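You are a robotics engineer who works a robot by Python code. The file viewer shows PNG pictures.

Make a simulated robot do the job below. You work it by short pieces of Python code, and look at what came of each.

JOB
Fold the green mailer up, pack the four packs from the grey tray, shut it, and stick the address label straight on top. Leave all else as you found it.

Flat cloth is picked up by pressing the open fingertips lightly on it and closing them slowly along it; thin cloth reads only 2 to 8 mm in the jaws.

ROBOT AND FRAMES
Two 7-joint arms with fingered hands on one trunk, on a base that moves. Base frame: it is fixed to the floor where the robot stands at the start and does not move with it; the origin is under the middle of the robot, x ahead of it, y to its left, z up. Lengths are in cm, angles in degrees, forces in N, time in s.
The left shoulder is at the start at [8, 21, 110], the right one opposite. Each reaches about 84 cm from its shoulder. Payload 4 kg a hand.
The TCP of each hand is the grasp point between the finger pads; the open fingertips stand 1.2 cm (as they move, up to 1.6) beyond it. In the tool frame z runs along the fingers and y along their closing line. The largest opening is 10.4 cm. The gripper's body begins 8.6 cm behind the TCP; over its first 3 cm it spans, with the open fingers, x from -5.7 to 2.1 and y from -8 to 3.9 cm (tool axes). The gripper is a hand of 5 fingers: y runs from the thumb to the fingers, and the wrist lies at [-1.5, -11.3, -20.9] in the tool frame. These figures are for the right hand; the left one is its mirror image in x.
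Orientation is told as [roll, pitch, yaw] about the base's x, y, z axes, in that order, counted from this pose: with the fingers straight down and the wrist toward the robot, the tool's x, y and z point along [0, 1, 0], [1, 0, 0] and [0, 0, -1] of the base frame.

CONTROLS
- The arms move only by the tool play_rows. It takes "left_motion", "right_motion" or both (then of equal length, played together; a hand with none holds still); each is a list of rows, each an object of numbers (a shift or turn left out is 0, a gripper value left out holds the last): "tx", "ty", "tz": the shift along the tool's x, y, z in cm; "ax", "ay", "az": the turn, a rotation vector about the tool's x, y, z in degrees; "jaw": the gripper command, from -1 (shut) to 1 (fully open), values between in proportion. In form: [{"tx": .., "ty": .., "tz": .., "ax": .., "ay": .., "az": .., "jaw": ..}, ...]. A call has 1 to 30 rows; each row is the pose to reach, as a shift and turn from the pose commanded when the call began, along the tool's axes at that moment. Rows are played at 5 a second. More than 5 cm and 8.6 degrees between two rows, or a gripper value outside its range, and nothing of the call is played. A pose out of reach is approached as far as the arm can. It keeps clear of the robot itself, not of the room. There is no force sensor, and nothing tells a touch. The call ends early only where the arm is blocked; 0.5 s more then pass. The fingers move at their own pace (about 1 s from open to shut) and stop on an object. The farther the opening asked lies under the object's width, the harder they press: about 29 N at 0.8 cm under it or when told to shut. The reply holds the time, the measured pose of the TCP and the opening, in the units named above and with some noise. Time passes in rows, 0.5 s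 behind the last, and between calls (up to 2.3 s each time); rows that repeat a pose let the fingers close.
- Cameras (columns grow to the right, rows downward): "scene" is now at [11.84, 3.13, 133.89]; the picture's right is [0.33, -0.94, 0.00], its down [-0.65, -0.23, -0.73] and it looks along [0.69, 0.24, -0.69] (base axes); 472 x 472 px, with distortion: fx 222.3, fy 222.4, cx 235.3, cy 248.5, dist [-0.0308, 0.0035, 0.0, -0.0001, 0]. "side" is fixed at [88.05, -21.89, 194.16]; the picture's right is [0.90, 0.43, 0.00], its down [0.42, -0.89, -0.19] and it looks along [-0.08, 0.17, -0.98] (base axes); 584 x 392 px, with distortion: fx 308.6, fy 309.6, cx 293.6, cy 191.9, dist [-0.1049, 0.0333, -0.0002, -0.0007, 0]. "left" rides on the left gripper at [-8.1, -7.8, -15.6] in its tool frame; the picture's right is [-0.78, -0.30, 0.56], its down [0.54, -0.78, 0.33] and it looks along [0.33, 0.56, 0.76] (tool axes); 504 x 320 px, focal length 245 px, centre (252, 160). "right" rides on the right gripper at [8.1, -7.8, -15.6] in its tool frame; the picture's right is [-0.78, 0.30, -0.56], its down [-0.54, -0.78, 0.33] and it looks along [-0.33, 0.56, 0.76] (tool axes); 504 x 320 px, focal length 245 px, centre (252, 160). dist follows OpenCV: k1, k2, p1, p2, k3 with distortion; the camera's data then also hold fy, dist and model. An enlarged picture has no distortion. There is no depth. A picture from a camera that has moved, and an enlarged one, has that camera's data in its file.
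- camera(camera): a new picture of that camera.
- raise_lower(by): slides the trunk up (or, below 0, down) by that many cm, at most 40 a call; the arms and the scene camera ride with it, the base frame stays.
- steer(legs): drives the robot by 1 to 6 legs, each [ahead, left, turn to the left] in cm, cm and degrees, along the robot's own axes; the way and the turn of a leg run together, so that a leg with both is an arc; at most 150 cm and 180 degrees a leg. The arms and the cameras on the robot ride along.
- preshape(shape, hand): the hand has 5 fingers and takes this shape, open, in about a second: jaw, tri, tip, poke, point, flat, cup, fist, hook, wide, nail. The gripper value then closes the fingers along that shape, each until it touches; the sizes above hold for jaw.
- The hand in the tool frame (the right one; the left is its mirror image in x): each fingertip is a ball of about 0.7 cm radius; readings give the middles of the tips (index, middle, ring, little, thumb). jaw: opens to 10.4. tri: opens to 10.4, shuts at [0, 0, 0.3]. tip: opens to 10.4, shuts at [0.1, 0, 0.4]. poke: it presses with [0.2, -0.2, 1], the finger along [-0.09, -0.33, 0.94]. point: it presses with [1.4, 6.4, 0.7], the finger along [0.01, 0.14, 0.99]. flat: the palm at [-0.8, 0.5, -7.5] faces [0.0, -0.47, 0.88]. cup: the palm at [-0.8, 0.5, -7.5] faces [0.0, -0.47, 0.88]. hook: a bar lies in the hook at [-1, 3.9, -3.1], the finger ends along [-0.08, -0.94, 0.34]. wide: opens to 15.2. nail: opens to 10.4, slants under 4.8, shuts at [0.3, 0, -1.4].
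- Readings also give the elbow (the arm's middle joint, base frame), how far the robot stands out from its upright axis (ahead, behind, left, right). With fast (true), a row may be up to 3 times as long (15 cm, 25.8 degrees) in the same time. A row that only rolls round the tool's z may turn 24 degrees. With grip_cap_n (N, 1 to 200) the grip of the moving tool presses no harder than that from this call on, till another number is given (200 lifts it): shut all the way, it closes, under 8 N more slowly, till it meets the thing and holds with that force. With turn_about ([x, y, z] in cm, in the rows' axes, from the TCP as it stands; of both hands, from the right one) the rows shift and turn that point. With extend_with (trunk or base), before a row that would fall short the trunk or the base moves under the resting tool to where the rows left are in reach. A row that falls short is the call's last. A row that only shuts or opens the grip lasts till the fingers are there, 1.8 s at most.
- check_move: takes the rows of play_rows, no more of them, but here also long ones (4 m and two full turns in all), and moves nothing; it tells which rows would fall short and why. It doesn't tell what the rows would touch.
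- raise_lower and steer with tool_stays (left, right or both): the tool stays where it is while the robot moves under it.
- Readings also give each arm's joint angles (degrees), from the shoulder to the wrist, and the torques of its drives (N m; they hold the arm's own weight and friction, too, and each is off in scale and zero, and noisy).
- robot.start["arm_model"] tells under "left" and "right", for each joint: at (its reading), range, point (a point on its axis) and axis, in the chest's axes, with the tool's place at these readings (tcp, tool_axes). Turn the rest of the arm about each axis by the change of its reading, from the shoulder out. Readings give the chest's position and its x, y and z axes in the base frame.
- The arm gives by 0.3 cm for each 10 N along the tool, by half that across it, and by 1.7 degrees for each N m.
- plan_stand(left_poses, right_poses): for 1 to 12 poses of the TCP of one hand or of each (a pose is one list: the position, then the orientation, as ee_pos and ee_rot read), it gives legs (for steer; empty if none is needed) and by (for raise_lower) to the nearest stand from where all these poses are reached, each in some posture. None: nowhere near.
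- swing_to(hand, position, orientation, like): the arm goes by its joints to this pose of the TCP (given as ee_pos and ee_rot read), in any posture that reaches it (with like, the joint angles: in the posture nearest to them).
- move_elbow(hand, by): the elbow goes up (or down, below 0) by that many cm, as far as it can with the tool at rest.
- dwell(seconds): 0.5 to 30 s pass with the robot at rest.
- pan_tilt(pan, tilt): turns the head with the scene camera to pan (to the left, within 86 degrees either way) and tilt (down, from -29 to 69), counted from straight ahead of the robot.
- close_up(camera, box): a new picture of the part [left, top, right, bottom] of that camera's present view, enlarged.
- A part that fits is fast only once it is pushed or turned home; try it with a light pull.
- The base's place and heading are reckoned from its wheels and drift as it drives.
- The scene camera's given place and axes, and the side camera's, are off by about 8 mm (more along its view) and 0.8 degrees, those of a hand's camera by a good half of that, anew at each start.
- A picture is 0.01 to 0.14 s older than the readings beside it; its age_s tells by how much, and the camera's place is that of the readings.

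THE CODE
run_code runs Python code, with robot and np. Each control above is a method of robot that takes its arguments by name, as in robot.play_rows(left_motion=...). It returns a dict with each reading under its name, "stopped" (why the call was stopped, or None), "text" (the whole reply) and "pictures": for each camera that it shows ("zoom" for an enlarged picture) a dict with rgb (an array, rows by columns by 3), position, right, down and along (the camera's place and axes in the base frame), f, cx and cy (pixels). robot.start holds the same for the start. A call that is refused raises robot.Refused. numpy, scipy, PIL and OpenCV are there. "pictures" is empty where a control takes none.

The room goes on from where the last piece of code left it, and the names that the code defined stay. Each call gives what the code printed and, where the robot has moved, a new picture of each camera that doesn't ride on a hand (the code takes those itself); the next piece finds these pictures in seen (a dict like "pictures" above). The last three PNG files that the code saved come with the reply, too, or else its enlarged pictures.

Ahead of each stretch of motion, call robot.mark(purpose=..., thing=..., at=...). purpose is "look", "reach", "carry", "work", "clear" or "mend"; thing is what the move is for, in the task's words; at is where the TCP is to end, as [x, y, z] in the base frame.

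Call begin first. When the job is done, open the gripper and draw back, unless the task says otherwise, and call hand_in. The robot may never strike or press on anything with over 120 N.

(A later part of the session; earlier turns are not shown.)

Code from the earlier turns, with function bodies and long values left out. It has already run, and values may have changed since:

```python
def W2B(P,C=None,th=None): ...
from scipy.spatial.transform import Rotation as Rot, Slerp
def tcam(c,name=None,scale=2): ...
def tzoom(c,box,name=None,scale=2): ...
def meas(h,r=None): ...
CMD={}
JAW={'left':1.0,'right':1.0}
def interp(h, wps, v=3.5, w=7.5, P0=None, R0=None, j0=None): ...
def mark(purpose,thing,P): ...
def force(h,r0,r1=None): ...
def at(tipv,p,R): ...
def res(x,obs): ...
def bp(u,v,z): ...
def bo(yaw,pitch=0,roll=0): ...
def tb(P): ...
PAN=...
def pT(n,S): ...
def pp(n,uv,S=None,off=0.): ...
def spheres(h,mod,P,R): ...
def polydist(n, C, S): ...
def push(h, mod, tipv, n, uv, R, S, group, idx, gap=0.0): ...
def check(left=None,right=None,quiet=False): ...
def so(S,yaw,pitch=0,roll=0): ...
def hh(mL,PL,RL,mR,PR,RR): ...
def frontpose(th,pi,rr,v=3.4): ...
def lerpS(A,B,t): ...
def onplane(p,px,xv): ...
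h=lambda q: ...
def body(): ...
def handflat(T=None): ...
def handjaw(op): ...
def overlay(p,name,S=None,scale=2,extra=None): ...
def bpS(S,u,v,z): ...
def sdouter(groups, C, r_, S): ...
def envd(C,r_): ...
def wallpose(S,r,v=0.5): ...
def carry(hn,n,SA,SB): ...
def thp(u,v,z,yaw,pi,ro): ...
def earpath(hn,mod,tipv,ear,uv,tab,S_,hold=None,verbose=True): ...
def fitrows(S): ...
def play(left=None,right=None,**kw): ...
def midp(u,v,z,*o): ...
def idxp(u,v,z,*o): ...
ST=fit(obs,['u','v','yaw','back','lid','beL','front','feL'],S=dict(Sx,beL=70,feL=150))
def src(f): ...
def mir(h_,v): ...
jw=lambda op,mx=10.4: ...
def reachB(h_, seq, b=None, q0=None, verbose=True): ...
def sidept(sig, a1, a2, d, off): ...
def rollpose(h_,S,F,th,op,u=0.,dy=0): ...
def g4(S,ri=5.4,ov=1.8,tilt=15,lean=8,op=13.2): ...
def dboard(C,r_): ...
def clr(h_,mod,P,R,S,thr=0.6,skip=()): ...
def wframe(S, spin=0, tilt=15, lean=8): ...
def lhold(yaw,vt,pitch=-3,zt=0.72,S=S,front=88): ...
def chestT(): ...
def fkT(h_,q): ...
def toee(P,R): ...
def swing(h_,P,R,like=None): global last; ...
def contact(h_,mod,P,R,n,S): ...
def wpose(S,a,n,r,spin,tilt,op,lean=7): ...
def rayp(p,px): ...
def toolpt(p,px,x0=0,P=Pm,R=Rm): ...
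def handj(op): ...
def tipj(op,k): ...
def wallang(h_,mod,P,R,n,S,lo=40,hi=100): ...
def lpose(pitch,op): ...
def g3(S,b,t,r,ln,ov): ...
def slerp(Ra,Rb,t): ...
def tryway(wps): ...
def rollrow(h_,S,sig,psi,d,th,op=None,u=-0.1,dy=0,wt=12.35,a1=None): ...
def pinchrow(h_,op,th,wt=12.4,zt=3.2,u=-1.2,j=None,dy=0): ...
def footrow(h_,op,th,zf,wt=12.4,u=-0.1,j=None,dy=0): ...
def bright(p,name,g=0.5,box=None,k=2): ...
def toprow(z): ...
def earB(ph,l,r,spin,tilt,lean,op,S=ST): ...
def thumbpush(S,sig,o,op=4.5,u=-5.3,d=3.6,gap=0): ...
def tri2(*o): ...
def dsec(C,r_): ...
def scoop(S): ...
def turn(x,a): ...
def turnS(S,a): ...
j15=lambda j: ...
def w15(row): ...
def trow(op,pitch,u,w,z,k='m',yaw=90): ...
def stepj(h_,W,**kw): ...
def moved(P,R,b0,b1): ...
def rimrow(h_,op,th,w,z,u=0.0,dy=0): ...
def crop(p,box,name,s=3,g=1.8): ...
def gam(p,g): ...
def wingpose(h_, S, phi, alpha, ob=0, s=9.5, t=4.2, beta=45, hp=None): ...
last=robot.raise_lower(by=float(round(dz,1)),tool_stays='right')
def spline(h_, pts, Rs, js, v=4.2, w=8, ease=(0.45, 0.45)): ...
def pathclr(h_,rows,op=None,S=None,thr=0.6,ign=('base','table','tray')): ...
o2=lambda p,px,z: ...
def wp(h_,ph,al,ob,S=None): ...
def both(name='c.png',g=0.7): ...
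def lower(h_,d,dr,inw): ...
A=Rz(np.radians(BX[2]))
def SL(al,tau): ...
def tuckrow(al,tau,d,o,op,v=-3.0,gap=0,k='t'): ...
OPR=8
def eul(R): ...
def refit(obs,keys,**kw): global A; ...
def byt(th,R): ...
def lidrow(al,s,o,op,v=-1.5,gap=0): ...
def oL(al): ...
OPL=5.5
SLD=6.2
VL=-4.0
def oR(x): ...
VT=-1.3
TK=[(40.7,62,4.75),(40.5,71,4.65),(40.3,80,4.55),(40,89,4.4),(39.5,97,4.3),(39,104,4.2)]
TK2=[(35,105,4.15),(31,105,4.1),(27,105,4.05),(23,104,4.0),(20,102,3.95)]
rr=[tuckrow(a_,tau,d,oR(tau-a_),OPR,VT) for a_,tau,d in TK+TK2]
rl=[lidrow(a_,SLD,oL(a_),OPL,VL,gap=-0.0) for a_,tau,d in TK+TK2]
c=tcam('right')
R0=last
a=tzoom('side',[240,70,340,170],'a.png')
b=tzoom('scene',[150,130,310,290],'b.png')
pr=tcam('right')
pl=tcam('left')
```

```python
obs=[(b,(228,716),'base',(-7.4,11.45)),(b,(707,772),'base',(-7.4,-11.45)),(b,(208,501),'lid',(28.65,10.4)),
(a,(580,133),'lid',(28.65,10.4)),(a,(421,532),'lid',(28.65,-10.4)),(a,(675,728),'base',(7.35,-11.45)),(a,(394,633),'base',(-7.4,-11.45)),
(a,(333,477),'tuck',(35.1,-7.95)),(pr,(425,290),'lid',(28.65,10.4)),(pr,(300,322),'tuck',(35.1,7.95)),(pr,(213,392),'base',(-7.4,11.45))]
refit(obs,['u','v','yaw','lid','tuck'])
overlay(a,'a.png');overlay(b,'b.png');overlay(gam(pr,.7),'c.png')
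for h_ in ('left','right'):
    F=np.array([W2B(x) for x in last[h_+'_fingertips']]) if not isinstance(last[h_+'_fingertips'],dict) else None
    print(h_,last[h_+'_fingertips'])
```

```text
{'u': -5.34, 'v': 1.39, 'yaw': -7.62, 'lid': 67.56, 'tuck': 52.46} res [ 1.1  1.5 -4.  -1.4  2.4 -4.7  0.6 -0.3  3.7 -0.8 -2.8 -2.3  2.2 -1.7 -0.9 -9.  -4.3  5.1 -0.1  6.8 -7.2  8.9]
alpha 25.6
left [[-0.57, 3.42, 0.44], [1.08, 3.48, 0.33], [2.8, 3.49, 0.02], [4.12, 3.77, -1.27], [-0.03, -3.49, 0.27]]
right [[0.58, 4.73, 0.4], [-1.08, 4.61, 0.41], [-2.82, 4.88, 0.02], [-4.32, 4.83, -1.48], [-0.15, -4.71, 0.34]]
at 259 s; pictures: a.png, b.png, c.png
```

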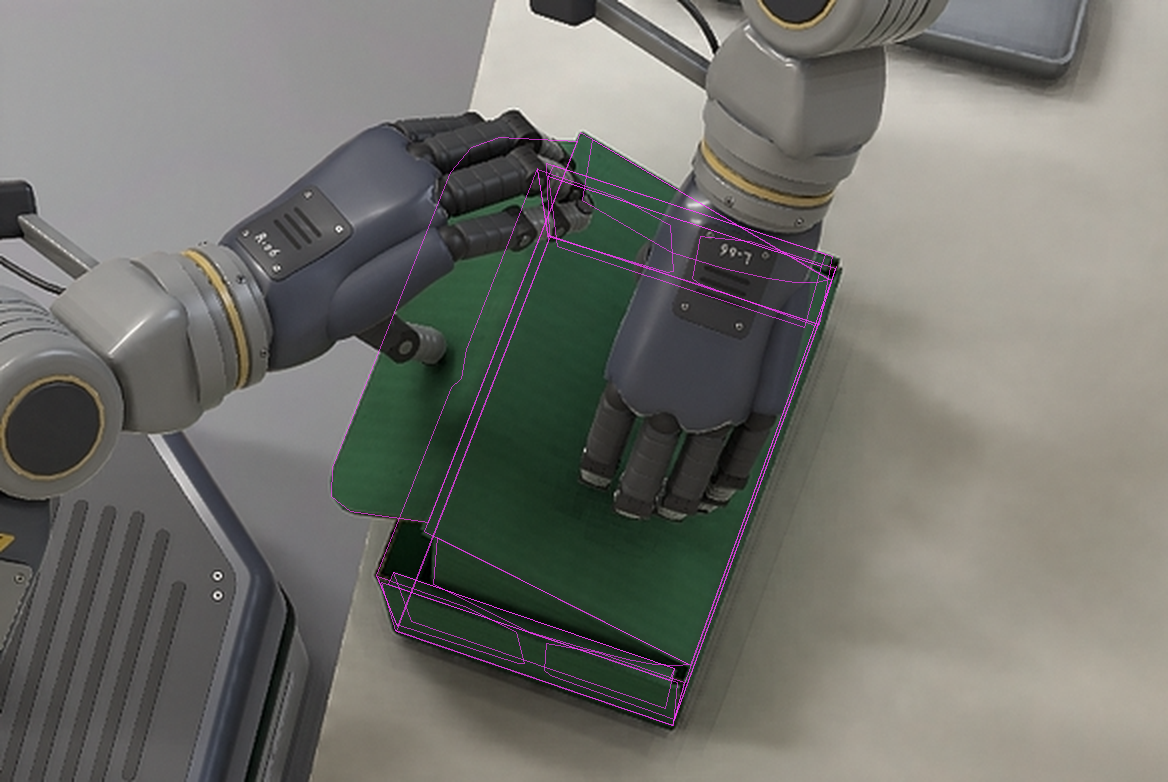

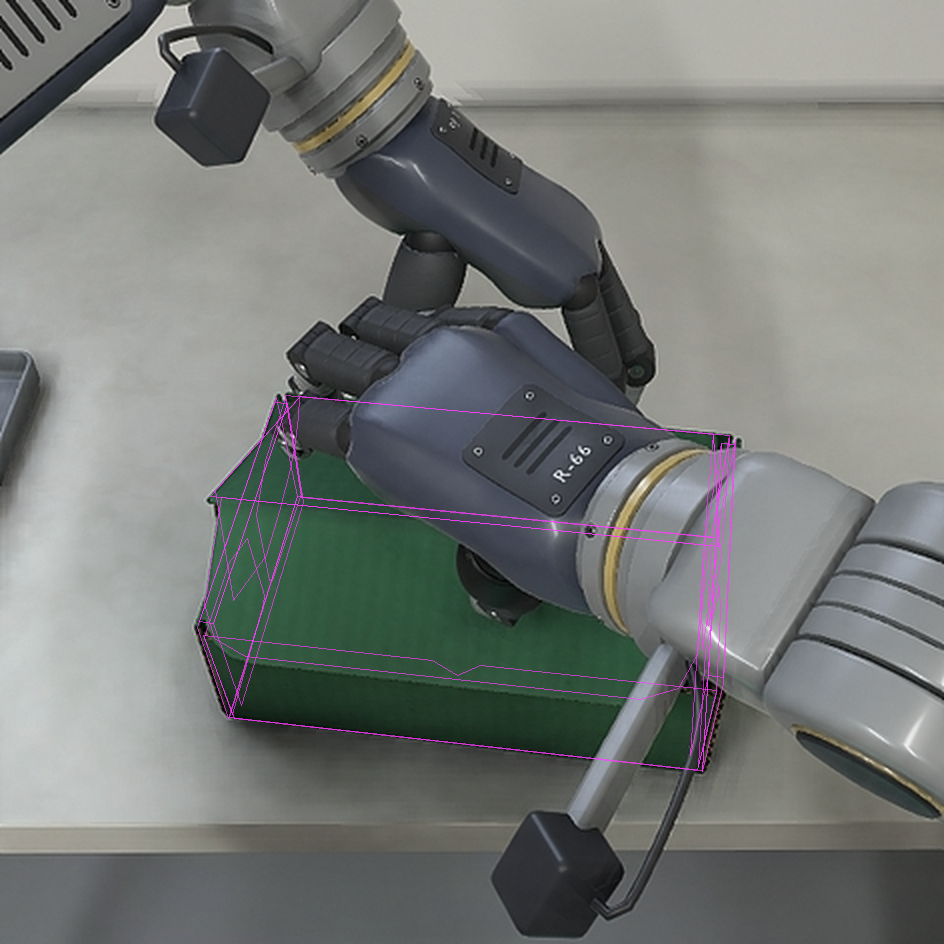

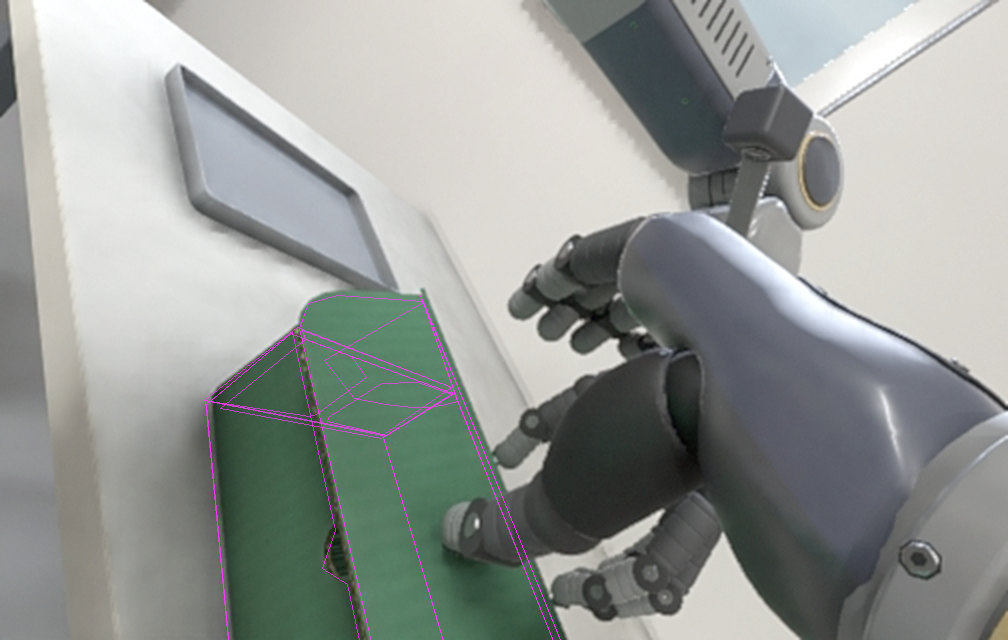

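```python
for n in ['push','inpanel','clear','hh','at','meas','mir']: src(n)
def tipsT(h_):
    P,R=meas(h_);return np.array(last[h_+'_fingertips'])@R.T+P
def inp(n,X,S=None):
    R,t=pT(n,ST if S is None else S);return (np.atleast_2d(X)-t)@R
tr=tipsT('right');tl=tipsT('left')
print('thumb in tuck',inp('tuck',tr[4])-[28.65,0,0]);print('R fingers in lid\n',(inp('lid',tr[:4])-[14.35,0,0]).round(2))
print('L in lid\n',(inp('lid',tl)-[14.35,0,0]).round(2))
print('box frame R',np.array([tb(x) for x in tr]).round(2))
print(clr('right',handj(8),*meas('right'),ST,1.5))
```

```text
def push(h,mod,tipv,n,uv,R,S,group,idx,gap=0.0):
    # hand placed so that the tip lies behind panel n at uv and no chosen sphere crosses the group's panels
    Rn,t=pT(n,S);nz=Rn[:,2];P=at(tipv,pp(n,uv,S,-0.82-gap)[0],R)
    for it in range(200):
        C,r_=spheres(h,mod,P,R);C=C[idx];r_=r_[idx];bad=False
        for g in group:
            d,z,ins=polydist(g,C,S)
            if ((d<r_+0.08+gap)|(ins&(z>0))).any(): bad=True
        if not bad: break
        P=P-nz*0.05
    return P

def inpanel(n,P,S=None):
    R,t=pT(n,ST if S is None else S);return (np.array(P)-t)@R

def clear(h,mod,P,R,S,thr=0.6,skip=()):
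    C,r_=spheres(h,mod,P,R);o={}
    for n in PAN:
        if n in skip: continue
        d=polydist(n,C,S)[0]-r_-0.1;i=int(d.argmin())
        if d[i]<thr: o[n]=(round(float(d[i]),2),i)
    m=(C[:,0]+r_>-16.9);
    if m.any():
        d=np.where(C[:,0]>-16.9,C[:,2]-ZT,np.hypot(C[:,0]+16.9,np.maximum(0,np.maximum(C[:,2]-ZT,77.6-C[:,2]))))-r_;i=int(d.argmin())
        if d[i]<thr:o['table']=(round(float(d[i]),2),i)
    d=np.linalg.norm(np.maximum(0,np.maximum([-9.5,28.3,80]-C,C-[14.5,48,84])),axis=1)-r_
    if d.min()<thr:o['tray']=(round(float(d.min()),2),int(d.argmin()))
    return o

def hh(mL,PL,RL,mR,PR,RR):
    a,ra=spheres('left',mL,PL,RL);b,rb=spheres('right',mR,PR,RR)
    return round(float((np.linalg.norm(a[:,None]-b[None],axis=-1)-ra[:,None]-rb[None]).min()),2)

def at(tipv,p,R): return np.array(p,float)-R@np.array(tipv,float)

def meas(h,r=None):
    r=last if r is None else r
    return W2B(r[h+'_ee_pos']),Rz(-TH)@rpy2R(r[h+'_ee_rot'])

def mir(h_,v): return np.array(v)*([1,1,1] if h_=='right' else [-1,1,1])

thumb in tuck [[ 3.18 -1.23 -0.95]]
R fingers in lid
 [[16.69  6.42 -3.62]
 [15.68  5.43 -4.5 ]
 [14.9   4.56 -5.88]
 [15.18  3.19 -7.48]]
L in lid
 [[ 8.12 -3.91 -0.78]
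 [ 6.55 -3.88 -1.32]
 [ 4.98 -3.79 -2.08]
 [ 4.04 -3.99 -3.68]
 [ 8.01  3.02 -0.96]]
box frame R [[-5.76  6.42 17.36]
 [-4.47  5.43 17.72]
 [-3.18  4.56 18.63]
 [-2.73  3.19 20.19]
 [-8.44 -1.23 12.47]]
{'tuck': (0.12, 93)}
at 259 s; pictures: none, as the robot has not moved
```

```python
OPL=8
RL=bo(-87,0,-12)
S_=SL(30,50)
PB=push('left',handj(OPL),mir('left',tipj(OPL,'i')),'back',(7.35+5.7,-5.7),RL,S_,['back'],np.arange(26,94),0)
print('target box',tb(PB).round(2))
C,r_=spheres('left',handj(OPL),PB,RL);d=polydist('back',C,S_)[0]-r_;print([(int(i),round(float(d[i]),2)) for i in np.argsort(d)[:8]])
tB=tb(PB)
rl=spline('left',[CMD['left'][0],bp(6.3,-0.8,11.2),bp(tB[0]+1.2,tB[1],8.8),bp(tB[0]+0.7,tB[1],tB[2]+0.3),PB],[CMD['left'][1],slerp(CMD['left'][1],RL,.5),RL,RL,RL],[JAW['left'],jw(7),jw(OPL),jw(OPL),jw(OPL)],v=2.8)
print(len(rl));pathclr('left',rl,None,SL(26,50),0.4)
o0=(64,28,-12)
tg=tuckrow(35,42,4.7,o0,OPR,VT)
rr=interp('right',[(tg[0],tg[1],tg[2],5)])
print(tb(tg[0]).round(2),clr('right',handj(8),tg[0],tg[1],SL(35,42),1.5))
print([hh(handj(OPL),l[0],l[1],handj(OPR),r[0],r[1]) for l,r in zip(rl,rr+[rr[-1]]*9)])
# final-stage orientation search
for o in [(68,33,-18),(62,30,-18),(60,28,-14),(58,28,-12),(60,26,-10),(56,26,-10),(60,30,-22)]:
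    P,R,j=tuckrow(28,104,4.2,o,OPR,VT);S_=SL(28,104)
    f=np.array([P+R@tipj(8,k) for k in 'im'])
    print(o,(inp('lid',f,S_)-[14.35,0,0]).round(2).tolist(),clr('right',handj(8),P,R,S_,1.0),hh(handj(OPL),PB,RL,handj(OPR),P,R))
print(check(left=rl,right=rr))
```

```text
target box [ 8.89 -0.95  5.78]
[(38, 0.1), (93, 0.13), (37, 0.15), (92, 0.18), (36, 0.19), (91, 0.23), (90, 0.28), (35, 0.38)]
6
   left [ 3.3 -0.7 86.1] {'back': (-0.0, 38), 'lid': (0.09, 36)}
[-7.01  2.4  17.86] {'tuck': (-0.02, 93)}
[4.55, 5.37, 5.97, 6.61, 5.26, 4.4]
(68, 33, -18) [[14.21, 6.42, -1.26], [13.19, 5.55, -2.3]] {'lid': (0.44, 38), 'tuck': (-0.02, 93)} 5.64
(62, 30, -18) [[13.21, 6.33, -1.31], [12.27, 5.34, -2.32]] {'lid': (0.49, 38), 'tuck': (-0.02, 93)} 5.44
(60, 28, -14) [[12.81, 6.33, -1.22], [11.8, 5.34, -2.17]] {'lid': (0.4, 38), 'tuck': (-0.02, 93)} 5.28
(58, 28, -12) [[12.59, 6.19, -1.36], [11.57, 5.17, -2.25]] {'lid': (0.54, 38), 'tuck': (-0.02, 93)} 5.34
(60, 26, -10) [[12.64, 6.45, -1.01], [11.54, 5.5, -1.9]] {'lid': (0.19, 38), 'tuck': (-0.02, 93)} 5.18
(56, 26, -10) [[12.17, 6.17, -1.26], [11.13, 5.12, -2.12]] {'lid': (0.44, 38), 'tuck': (-0.02, 93)} 5.17
(60, 30, -22) [[12.93, 6.21, -1.41], [12.13, 5.15, -2.47]] {'lid': (0.59, 38), 'tuck': (-0.02, 93)} 5.55
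left hand would fall short: row 4, 5, 6 (row 4: joint 4 at its end (1 is at the shoulder); short by 2.4 cm and 1.0 degrees; no clear posture reaches the last pose from here; it does with the base 10.0 cm ahead and 0.0 to the left; it does with the tool turned by [2.0, -15.0, 0.0] degrees about the base axes; with extend_with the robot looks for a place from which the rows are in reach)
left fingertips at the last pose, as now bent (base frame): [[76.6, 16.1, 85.6], [78.3, 16.2, 85.2], [80.0, 16.5, 85.3], [81.6, 16.5, 86.2], [76.2, 23.0, 85.6]]
right fingertips at the last pose, as now bent (base frame): [[61.7, 25.5, 99.8], [63.2, 24.7, 100.1], [64.6, 24.0, 100.8], [65.4, 22.8, 102.4], [59.4, 17.4, 95.6]]
False
at 259 s; pictures: scene, side
```

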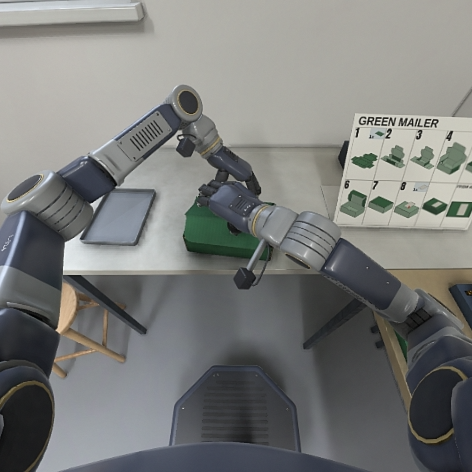

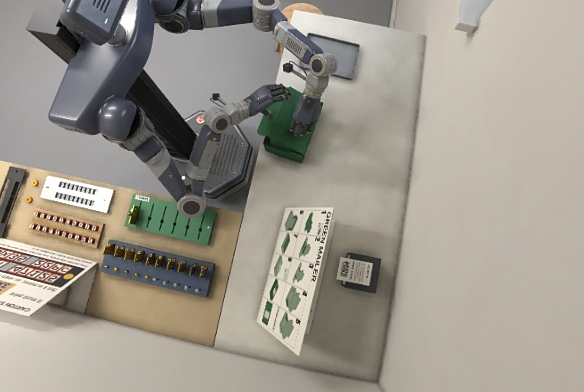

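```python
S_=SL(30,50)
for o in [(-87,0,0),(-85,0,-3),(-85,0,3),(-83,8,0),(-85,-6,0),(-80,0,0)]:
    RL=bo(*o)
    PB=push('left',handj(OPL),mir('left',tipj(OPL,'i')),'back',(7.35+5.6,-5.7),RL,S_,['back'],np.arange(26,94),0)
    C,r_=spheres('left',handj(OPL),PB,RL);d=polydist('back',C,S_)[0]-r_
    Q,E=reachB('left',[(PB,RL)],verbose=False)
    print(o,tb(PB).round(2),[(int(i),round(float(d[i]),2)) for i in np.argsort(d)[:6]],E.round(2),Q.round(),hh(handj(OPL),PB,RL,handj(OPR),*tuckrow(28,104,4.2,(60,26,-10),OPR,VT)[:2]))
```

```text
(-87, 0, 0) [ 8.98 -0.96  5.81] [(36, 0.08), (35, 0.12), (90, 0.12), (37, 0.17), (91, 0.17), (92, 0.22)] [0.] [[  3.  81. -73.  30. 106. -78. -72.]] 2.31
(-85, 0, -3) [ 9.08 -0.94  5.76] [(90, 0.12), (91, 0.14), (92, 0.17), (93, 0.19), (89, 0.22), (36, 0.41)] [0.] [[  1.  82. -72.  25. 107. -80. -72.]] 2.69
(-85, 0, 3) [ 9.19 -0.95  5.82] [(90, 0.11), (91, 0.18), (89, 0.19), (92, 0.25), (93, 0.33), (35, 0.4)] [0.] [[  6.  80. -73.  37. 104. -74. -69.]] 1.35
(-83, 8, 0) [ 9.39 -0.94  5.11] [(87, 0.12), (88, 0.16), (89, 0.21), (90, 0.27), (91, 0.32), (92, 0.38)] [0.] [[  7.  77. -69.  33. 108. -74. -73.]] 2.1
(-85, -6, 0) [ 9.06 -1.01  6.29] [(92, 0.1), (93, 0.14), (91, 0.23), (35, 0.35), (36, 0.35), (37, 0.43)] [0.] [[  1.  84. -76.  30. 103. -78. -67.]] 2.03
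(-80, 0, 0) [ 9.54 -0.95  5.75] [(90, 0.12), (91, 0.16), (89, 0.19), (92, 0.21), (93, 0.26), (88, 0.42)] [0.] [[  5.  81. -73.  34. 104. -73. -64.]] 1.37
at 259 s; pictures: none, as the robot has not moved
```

```python
RL=bo(-87.5,-4,-2)
PB=push('left',handj(OPL),mir('left',tipj(OPL,'i')),'back',(7.35+5.4,-5.7),RL,S_,['back'],np.arange(26,94),0)
C,r_=spheres('left',handj(OPL),PB,RL);d=polydist('back',C,S_)[0]-r_;print([(int(i),round(float(d[i]),2)) for i in np.argsort(d)[:8]])
tB=tb(PB);print(tB)
rl=spline('left',[CMD['left'][0],bp(6.3,-0.8,11.3),bp(tB[0]+1.0,tB[1],9.2),bp(tB[0]+0.7,tB[1],tB[2]+0.4),PB],[CMD['left'][1],slerp(CMD['left'][1],RL,.5),RL,RL,RL],[JAW['left'],jw(7),jw(OPL),jw(OPL),jw(OPL)],v=2.6)
print(len(rl));pathclr('left',rl,None,SL(26,50),0.4)
print([hh(handj(OPL),l[0],l[1],handj(OPR),r[0],r[1]) for l,r in zip(rl,rr+[rr[-1]]*9)])
if check(left=rl,right=rr):
    R0=last
    mark('reach','back wall of the mailer (to hold it while the tuck is folded)',PB)
    play(left=rl,right=rr)
    print(force('left',R0).round(1),force('right',R0).round(1))
    a=tzoom('side',[240,70,340,170],'a.png');b=tzoom('scene',[150,130,310,290],'b.png')
    pr=tcam('right');pl=tcam('left');both()
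```

```text
[(35, 0.09), (36, 0.13), (37, 0.19), (38, 0.25), (91, 0.26), (92, 0.29), (93, 0.32), (90, 0.35)]
[ 9.02 -0.99  5.92]
7
   left [ 3.5 -0.8 86.2] {'back': (-0.01, 35), 'lid': (-0.01, 35)}
[4.29, 4.34, 4.23, 3.91, 3.12, 2.15, 1.37]
left pos [ 3.5  -0.73 86.05] err [ 0.03  0.06 -0.17] rerr [ 0.1  -0.01  0.03] w 7.9 
   q [ -0.5  83.9 -76.8  25.5 107.1 -80.5 -71.5] tq [ 0.   16.13  3.24  2.02  0.73 -0.11 -0.06]
right pos [-11.96   4.59  98.1 ] err [ 0.01 -0.11 -0.06] rerr [ 0.13  0.02 -0.13] w 7.98 
   q [ 31.7  58.4 -68.5 120.6  38.3 -63.5  17.2] tq [-0.11  7.74  3.61  2.25 -0.34  1.03  0.02]
[ 2.  -1.6 -1.5] [-2.7 -4.4 -0.3]
at 262 s; pictures: scene, side, a.png, b.png, c.png
```

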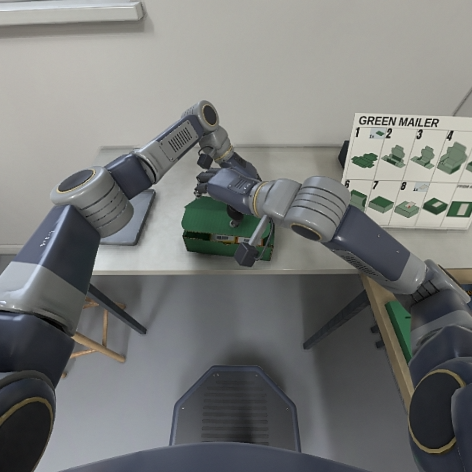

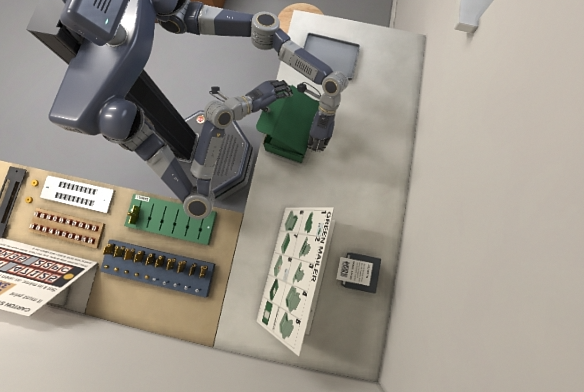

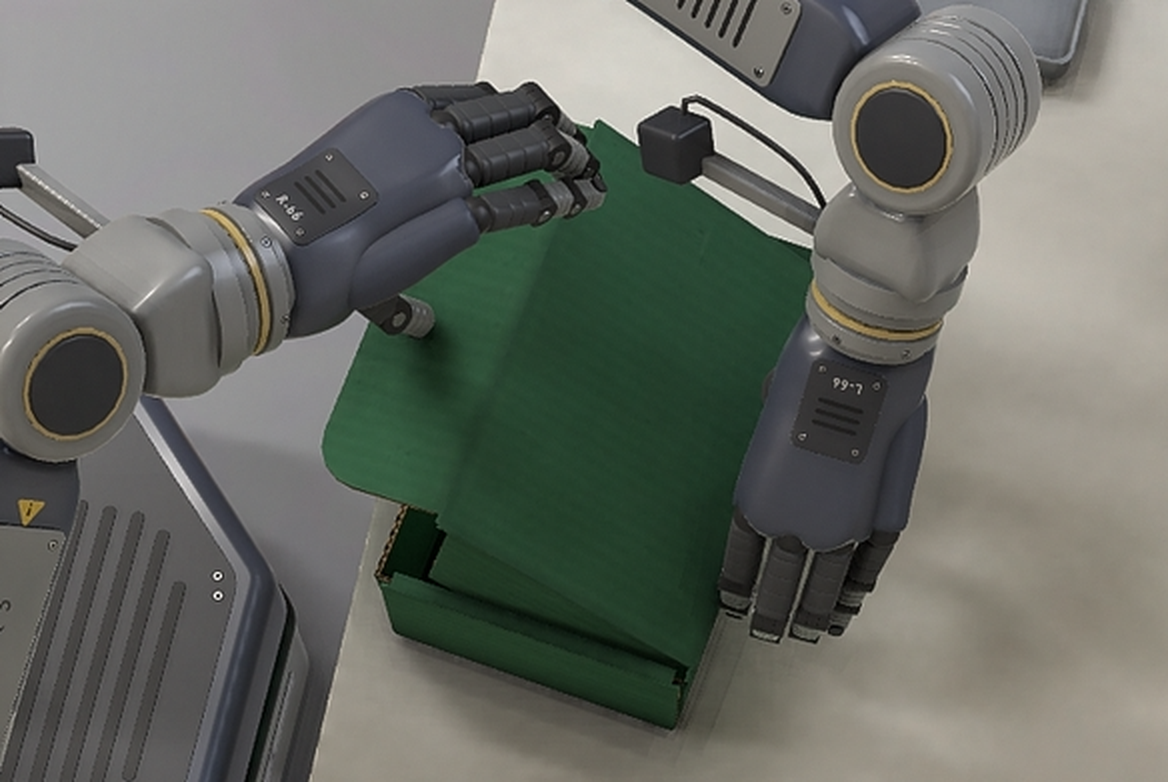

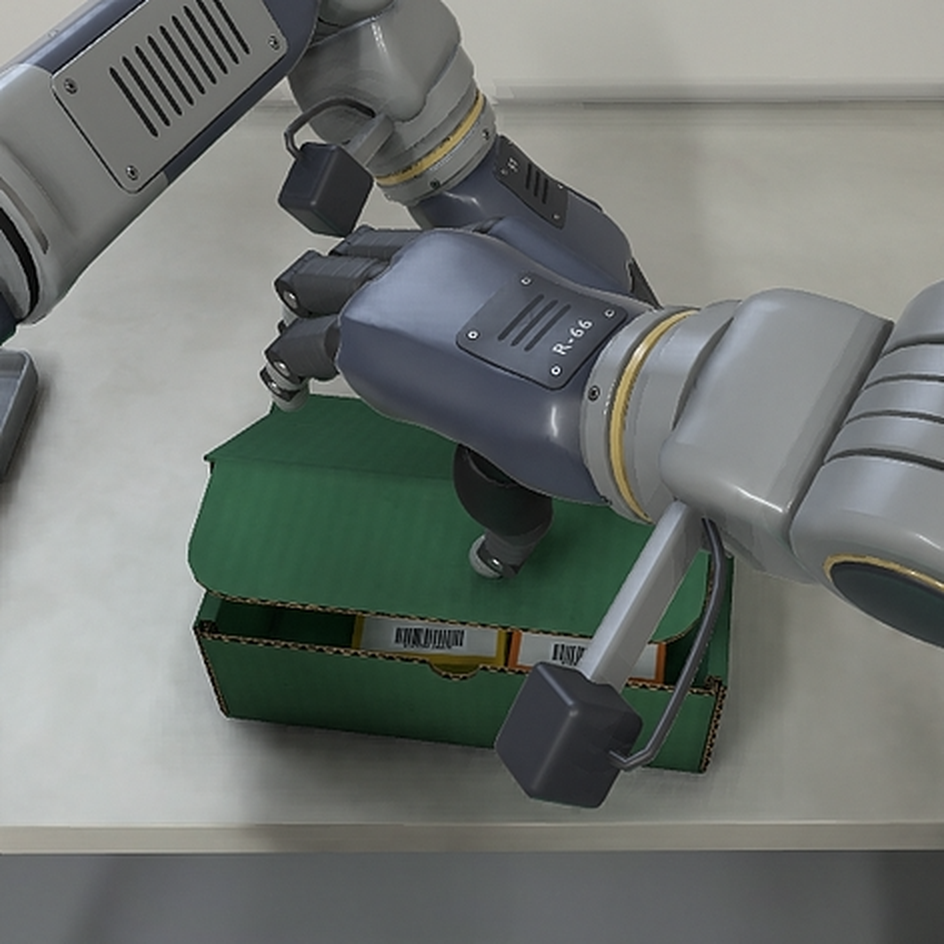

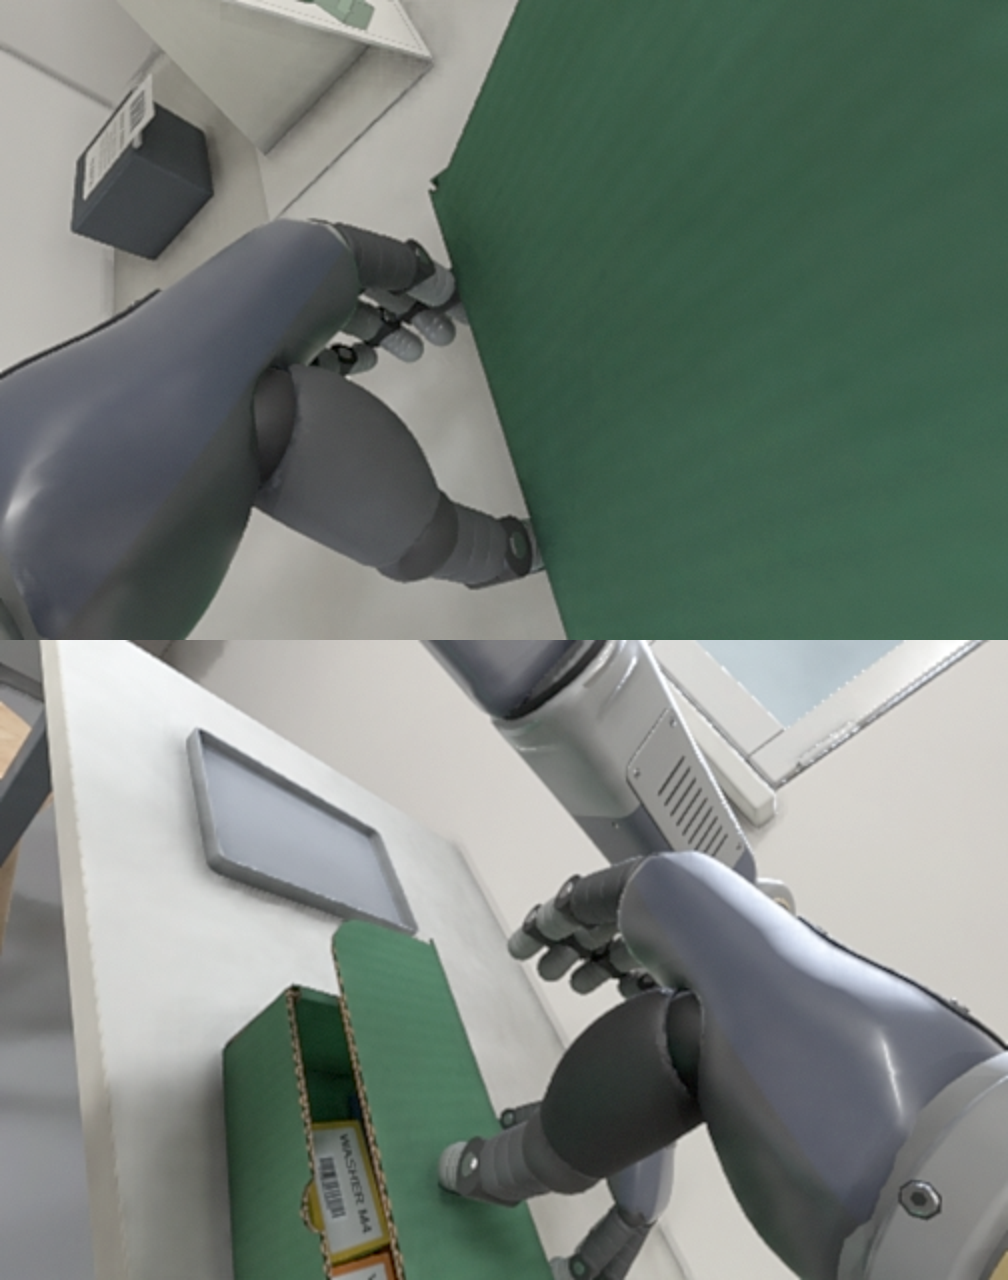

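```python
obs=[(b,(228,716),'base',(-7.4,11.45)),(b,(707,772),'base',(-7.4,-11.45)),(b,(204,459),'lid',(28.65,10.4)),
(a,(596,121),'lid',(28.65,10.4)),(a,(435,525),'lid',(28.65,-10.4)),(a,(675,728),'base',(7.35,-11.45)),(a,(394,633),'base',(-7.4,-11.45)),
(a,(324,440),'tuck',(35.1,-7.95)),(pr,(431,300),'lid',(28.65,10.4)),(pr,(334,312),'tuck',(35.1,7.95)),(b,(208,592),'tuck',(35.1,7.95))]
refit(obs,['u','v','yaw','lid','tuck'])
overlay(gam(pl,.7),'a.png');overlay(b,'b.png');overlay(gam(pr,.7),'c.png')
tr=tipsT('right');tl=tipsT('left')
print('thumb in tuck',inp('tuck',tr[4])-[28.65,0,0]);print('L in back\n',(inp('back',tl)-[7.35,0,0]).round(2))
```

```text
{'u': -5.34, 'v': 1.46, 'yaw': -7.78, 'lid': 61.1, 'tuck': 35.15} res [-1.4  1.8 -6.1 -0.   1.8 -0.8  1.  -0.7  3.3 -1.6 -3.3 -3.4  2.  -3.4 -0.3 -8.2 -2.8  5.3 -0.8 -1.9 17.2  0.3]
alpha 32.0
thumb in tuck [[ 4.23 -1.56 -1.03]]
L in back
 [[ 5.3  -5.66 -1.  ]
 [ 5.24 -5.52 -2.7 ]
 [ 5.65 -5.53 -4.39]
 [ 7.13 -5.46 -5.87]
 [ 6.01  3.8  -1.17]]
at 262 s; pictures: a.png, b.png, c.png
```

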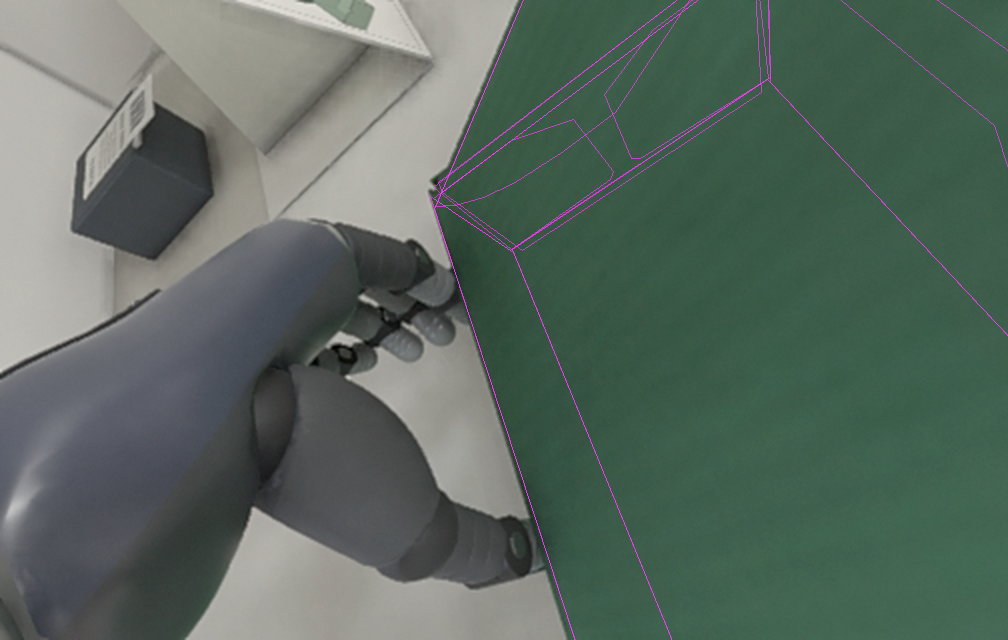

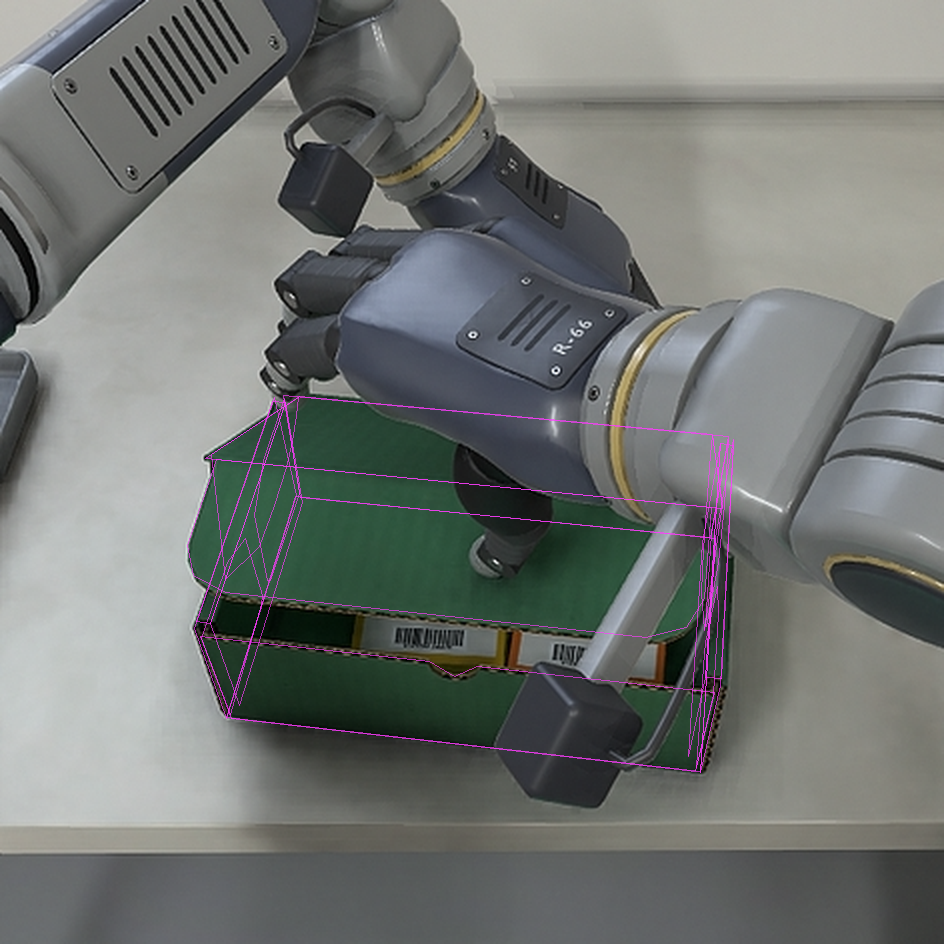

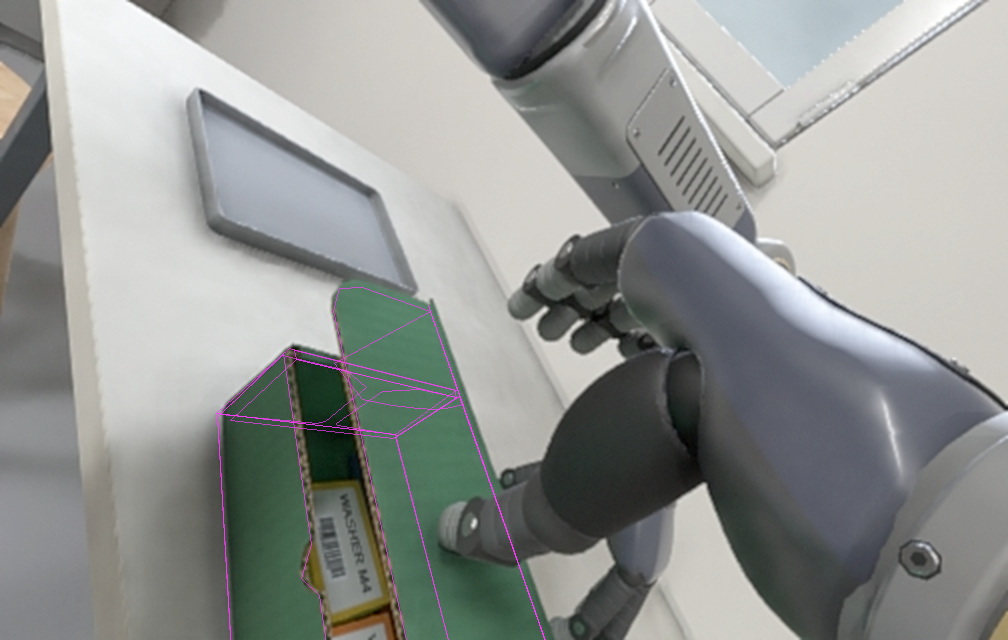

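```python
def hingerot(row,da):
    # turn a pose with the lid about its hinge by da (opening positive)
    H=pp('back',(14.35,0))[0];ax=A[:,1];Q=Rot.from_rotvec(ax*np.radians(da)).as_matrix()
    return H+Q@(row[0]-H),Q@row[1],row[2]
F28=tuckrow(28,103,4.3,(60,25.5,-10),OPR,VT)
F31=hingerot(F28,3)
print('check',(inp('lid',F31[0]+F31[1]@tipj(8,'i'),SL(31,103))-[14.35,0,0]).round(2),(inp('tuck',F31[0]+F31[1]@tipj(8,'t'),SL(31,103))-[28.65,0,0]).round(2))
TK=[(32,37,5.15),(32,48,5.05),(32,60,4.9),(32,72,4.75),(31.7,84,4.55),(31.3,95,4.4),(31,103,4.3)]
rr=[]
Rs0=CMD['right'][1]
for i,(al,ta,d) in enumerate(TK):
    R=slerp(Rs0,F31[1],(i+1)/len(TK));S_=SL(al,ta)
    P=at(tipj(8,'t'),pp('tuck',(28.65+d,VT),S_,-0.9)[0],R)+A[:,0]*0.55*np.clip((ta-37)/40,0,1)
    rr.append((P,R,JAW['right']))
    print(tb(P).round(2),clr('right',handj(8),P-A[:,0]*0.55*np.clip((ta-37)/40,0,1),R,S_,0.8),hh(handj(OPL),*CMD['left'],handj(OPR),P,R))
if check(right=rr):
    R0=last
    mark('work','tuck flap of the mailer',rr[-1][0])
    play(right=rr)
    print(force('left',R0).round(1),force('right',R0).round(1))
    a=tzoom('side',[240,70,340,170],'a.png');b=tzoom('scene',[150,130,310,290],'b.png')
    pr=tcam('right');pl=tcam('left');both()
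```

```text
check [[12.64  6.48 -0.86]] [[ 4.3  -1.3  -0.88]]
[-7.81  2.4  17.35] {'tuck': (-0.0, 93)} 2.05
[-7.49  2.39 16.33] {'tuck': (0.0, 93)} 2.12
[-6.9   2.39 15.31] {'tuck': (-0.0, 93)} 1.99
[-6.14  2.38 14.42] {'tuck': (0.0, 93)} 1.89
[-5.33  2.37 13.62] {'lid': (0.05, 38), 'tuck': (-0.0, 93)} 1.86
[-4.58  2.36 13.  ] {'lid': (-0.02, 38), 'tuck': (-0.0, 93)} 1.72
[-3.99  2.35 12.63] {'lid': (0.03, 38), 'tuck': (-0.0, 93)} 1.7
right pos [-9.33  4.48 92.75] err [-0.35  0.15 -0.18] rerr [-0.04  0.22 -0.27] w 7.76 
   q [ 31.8  54.5 -72.1 112.6  37.1 -60.1  16.3] tq [ 1.75  8.64  4.5   2.07 -1.05  1.24 -0.31]
[ 1.3 -0.2 -0.7] [-0.5  3.7 -2. ]
at 264 s; pictures: scene, side, a.png, b.png, c.png
```

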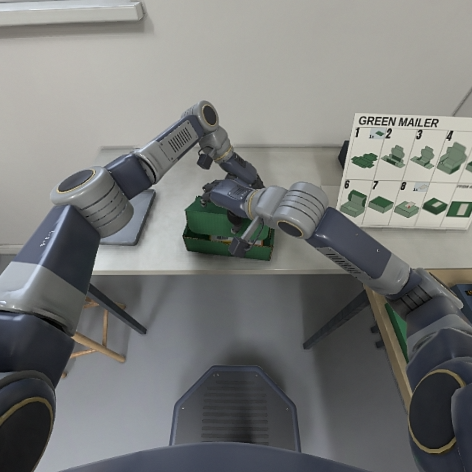

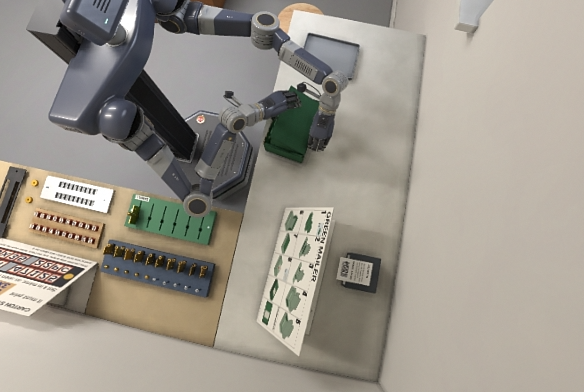

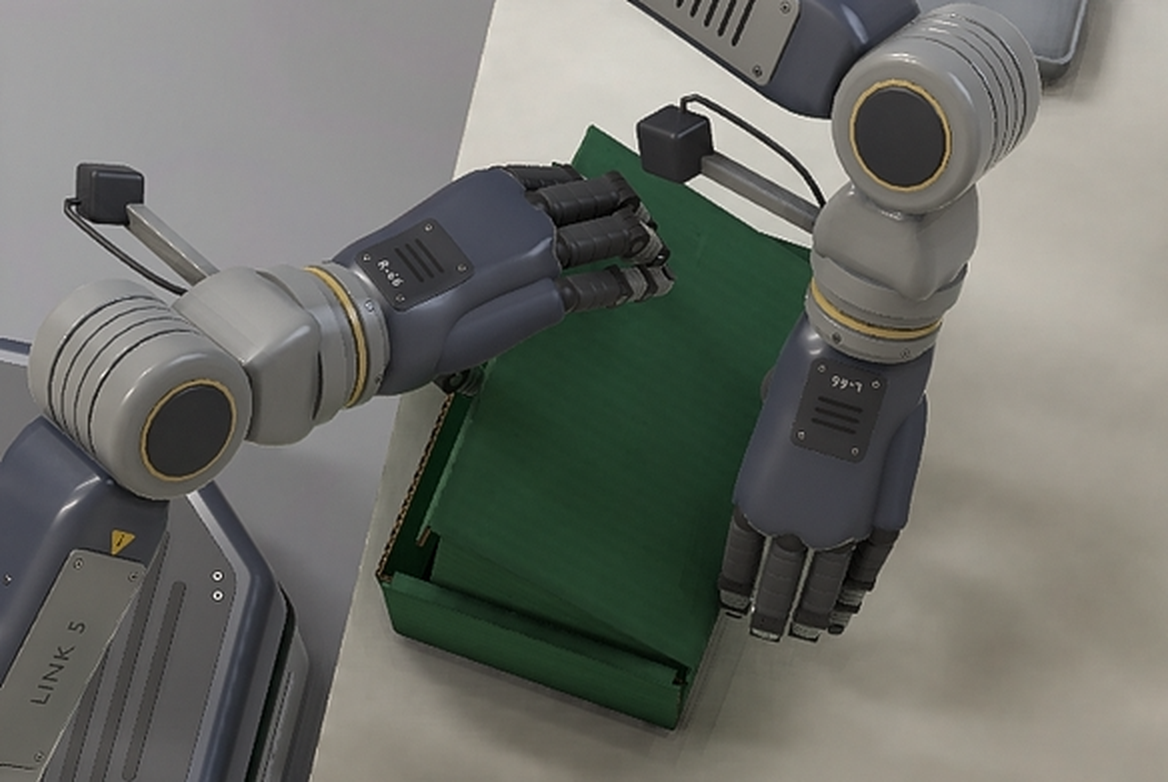

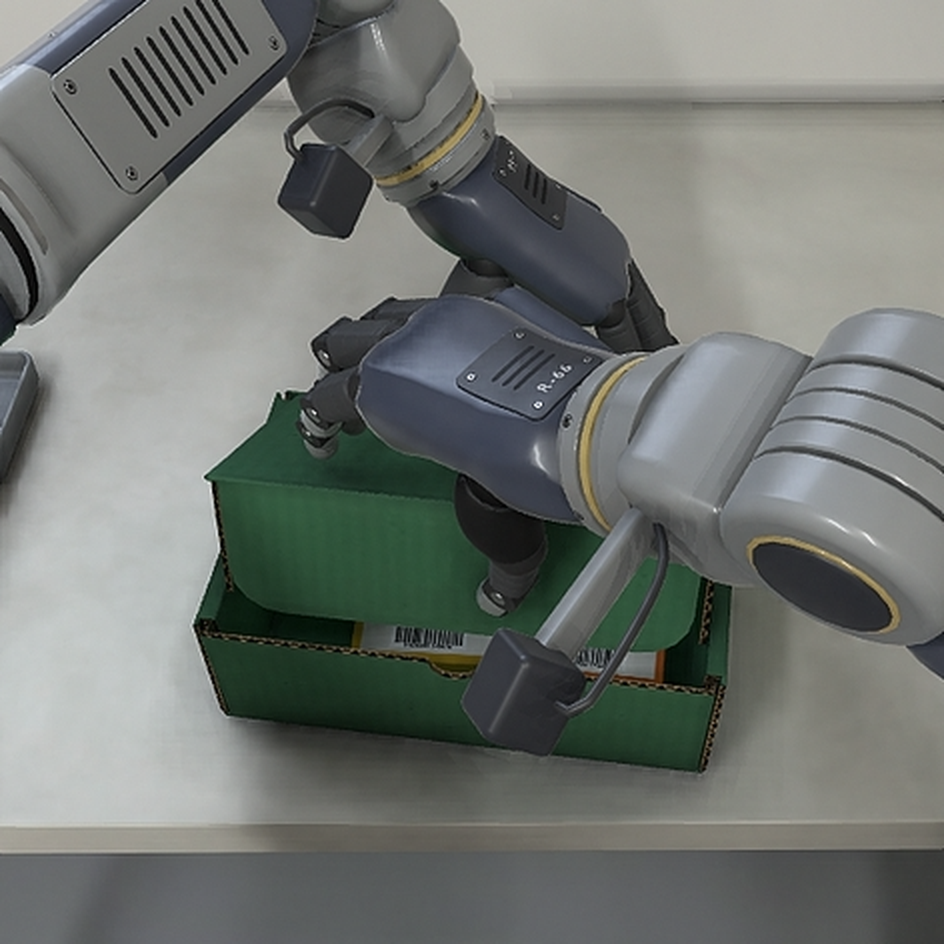

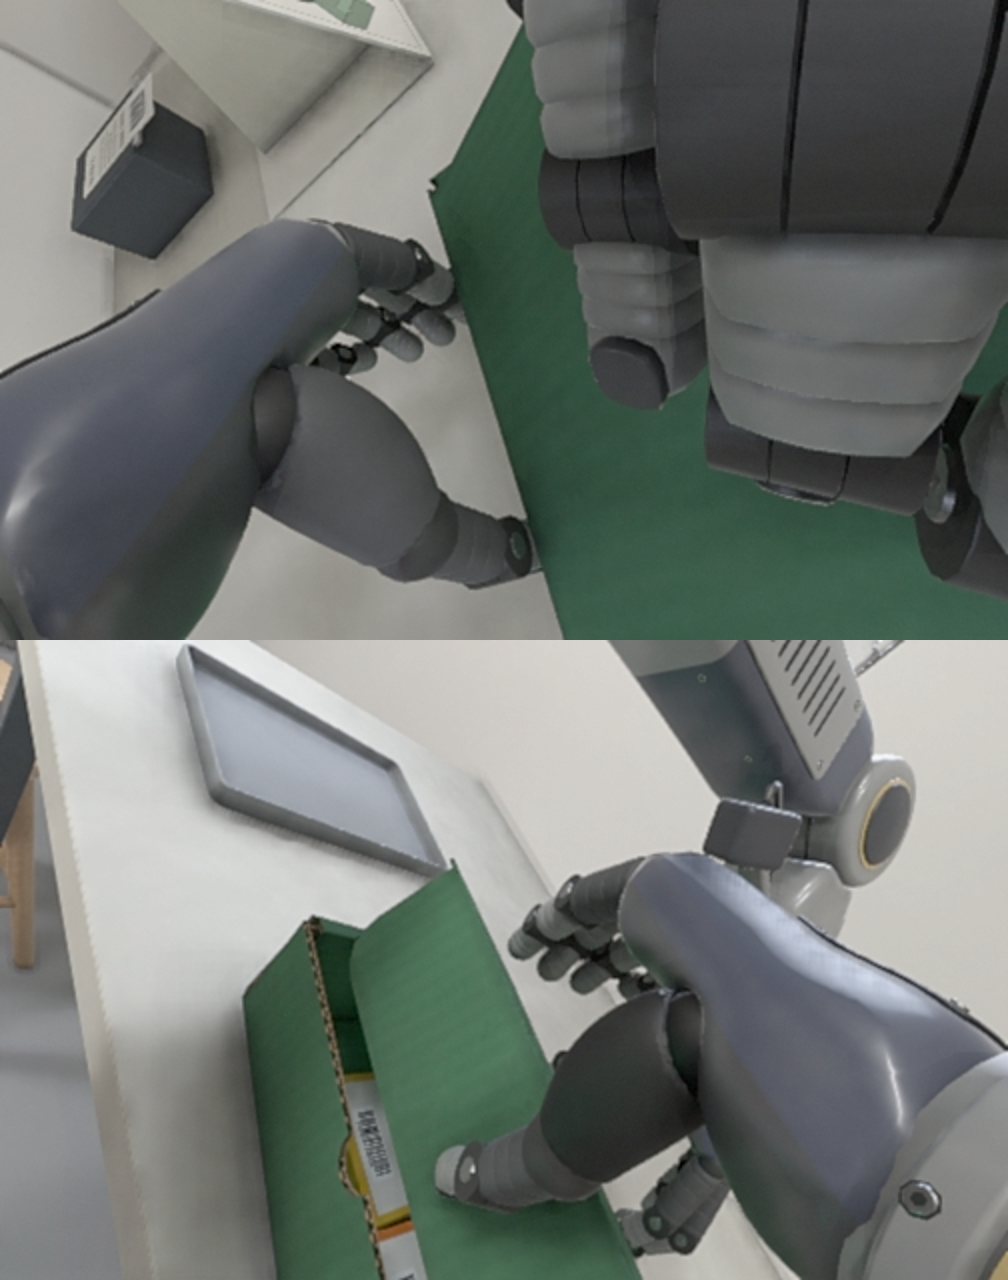

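```python
obs=[(b,(228,716),'base',(-7.4,11.45)),(b,(707,772),'base',(-7.4,-11.45)),(b,(204,478),'lid',(28.65,10.4)),
(a,(590,126),'lid',(28.65,10.4)),(a,(429,530),'lid',(28.65,-10.4)),(a,(675,728),'base',(7.35,-11.45)),(a,(394,633),'base',(-7.4,-11.45)),
(pr,(453,220),'lid',(28.65,10.4)),(pr,(350,322),'tuck',(35.1,7.95)),(b,(272,612),'tuck',(35.1,7.95)),(b,(660,651),'tuck',(35.1,-7.95)),(a,(418,541),'tuck',(33.1,-9.95))]
refit(obs,['u','v','yaw','lid','tuck'])
overlay(gam(a,.7),'a.png');overlay(b,'b.png');overlay(gam(pr,.7),'c.png')
tr=tipsT('right')
print('thumb in tuck',inp('tuck',tr[4])-[28.65,0,0]);print('R fingers in lid\n',(inp('lid',tr[:4])-[14.35,0,0]).round(2))
for al in (30,27,25,23,21,19):
    print(al,tb(pp('tuck',(35.1,0),SL(al,ST['tuck']))[0]).round(2))
```

```text
{'u': -5.44, 'v': 1.39, 'yaw': -7.11, 'lid': 62.58, 'tuck': 100.2} res [  1.1   5.9  -2.6  -0.5   4.4  -6.7  -2.1  -2.2   5.4  -2.4  -2.4  -3.2   1.6  -0.2   4.    0.6  -4.   13.2   5.4   1.5 -14.5  -1.5  -5.1   0.6]
alpha 30.5
thumb in tuck [[ 4.43 -1.12 -0.49]]
R fingers in lid
 [[12.2   6.69 -0.98]
 [11.15  5.65 -1.75]
 [10.25  4.76 -3.04]
 [10.4   3.46 -4.7 ]]
30 [-6.84 -0.    7.97]
27 [-6.87 -0.    7.21]
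25 [-6.88 -0.    6.7 ]
23 [-6.86 -0.    6.19]
21 [-6.83 -0.    5.68]
19 [-6.78  0.    5.17]
at 264 s; pictures: a.png, b.png, c.png
```

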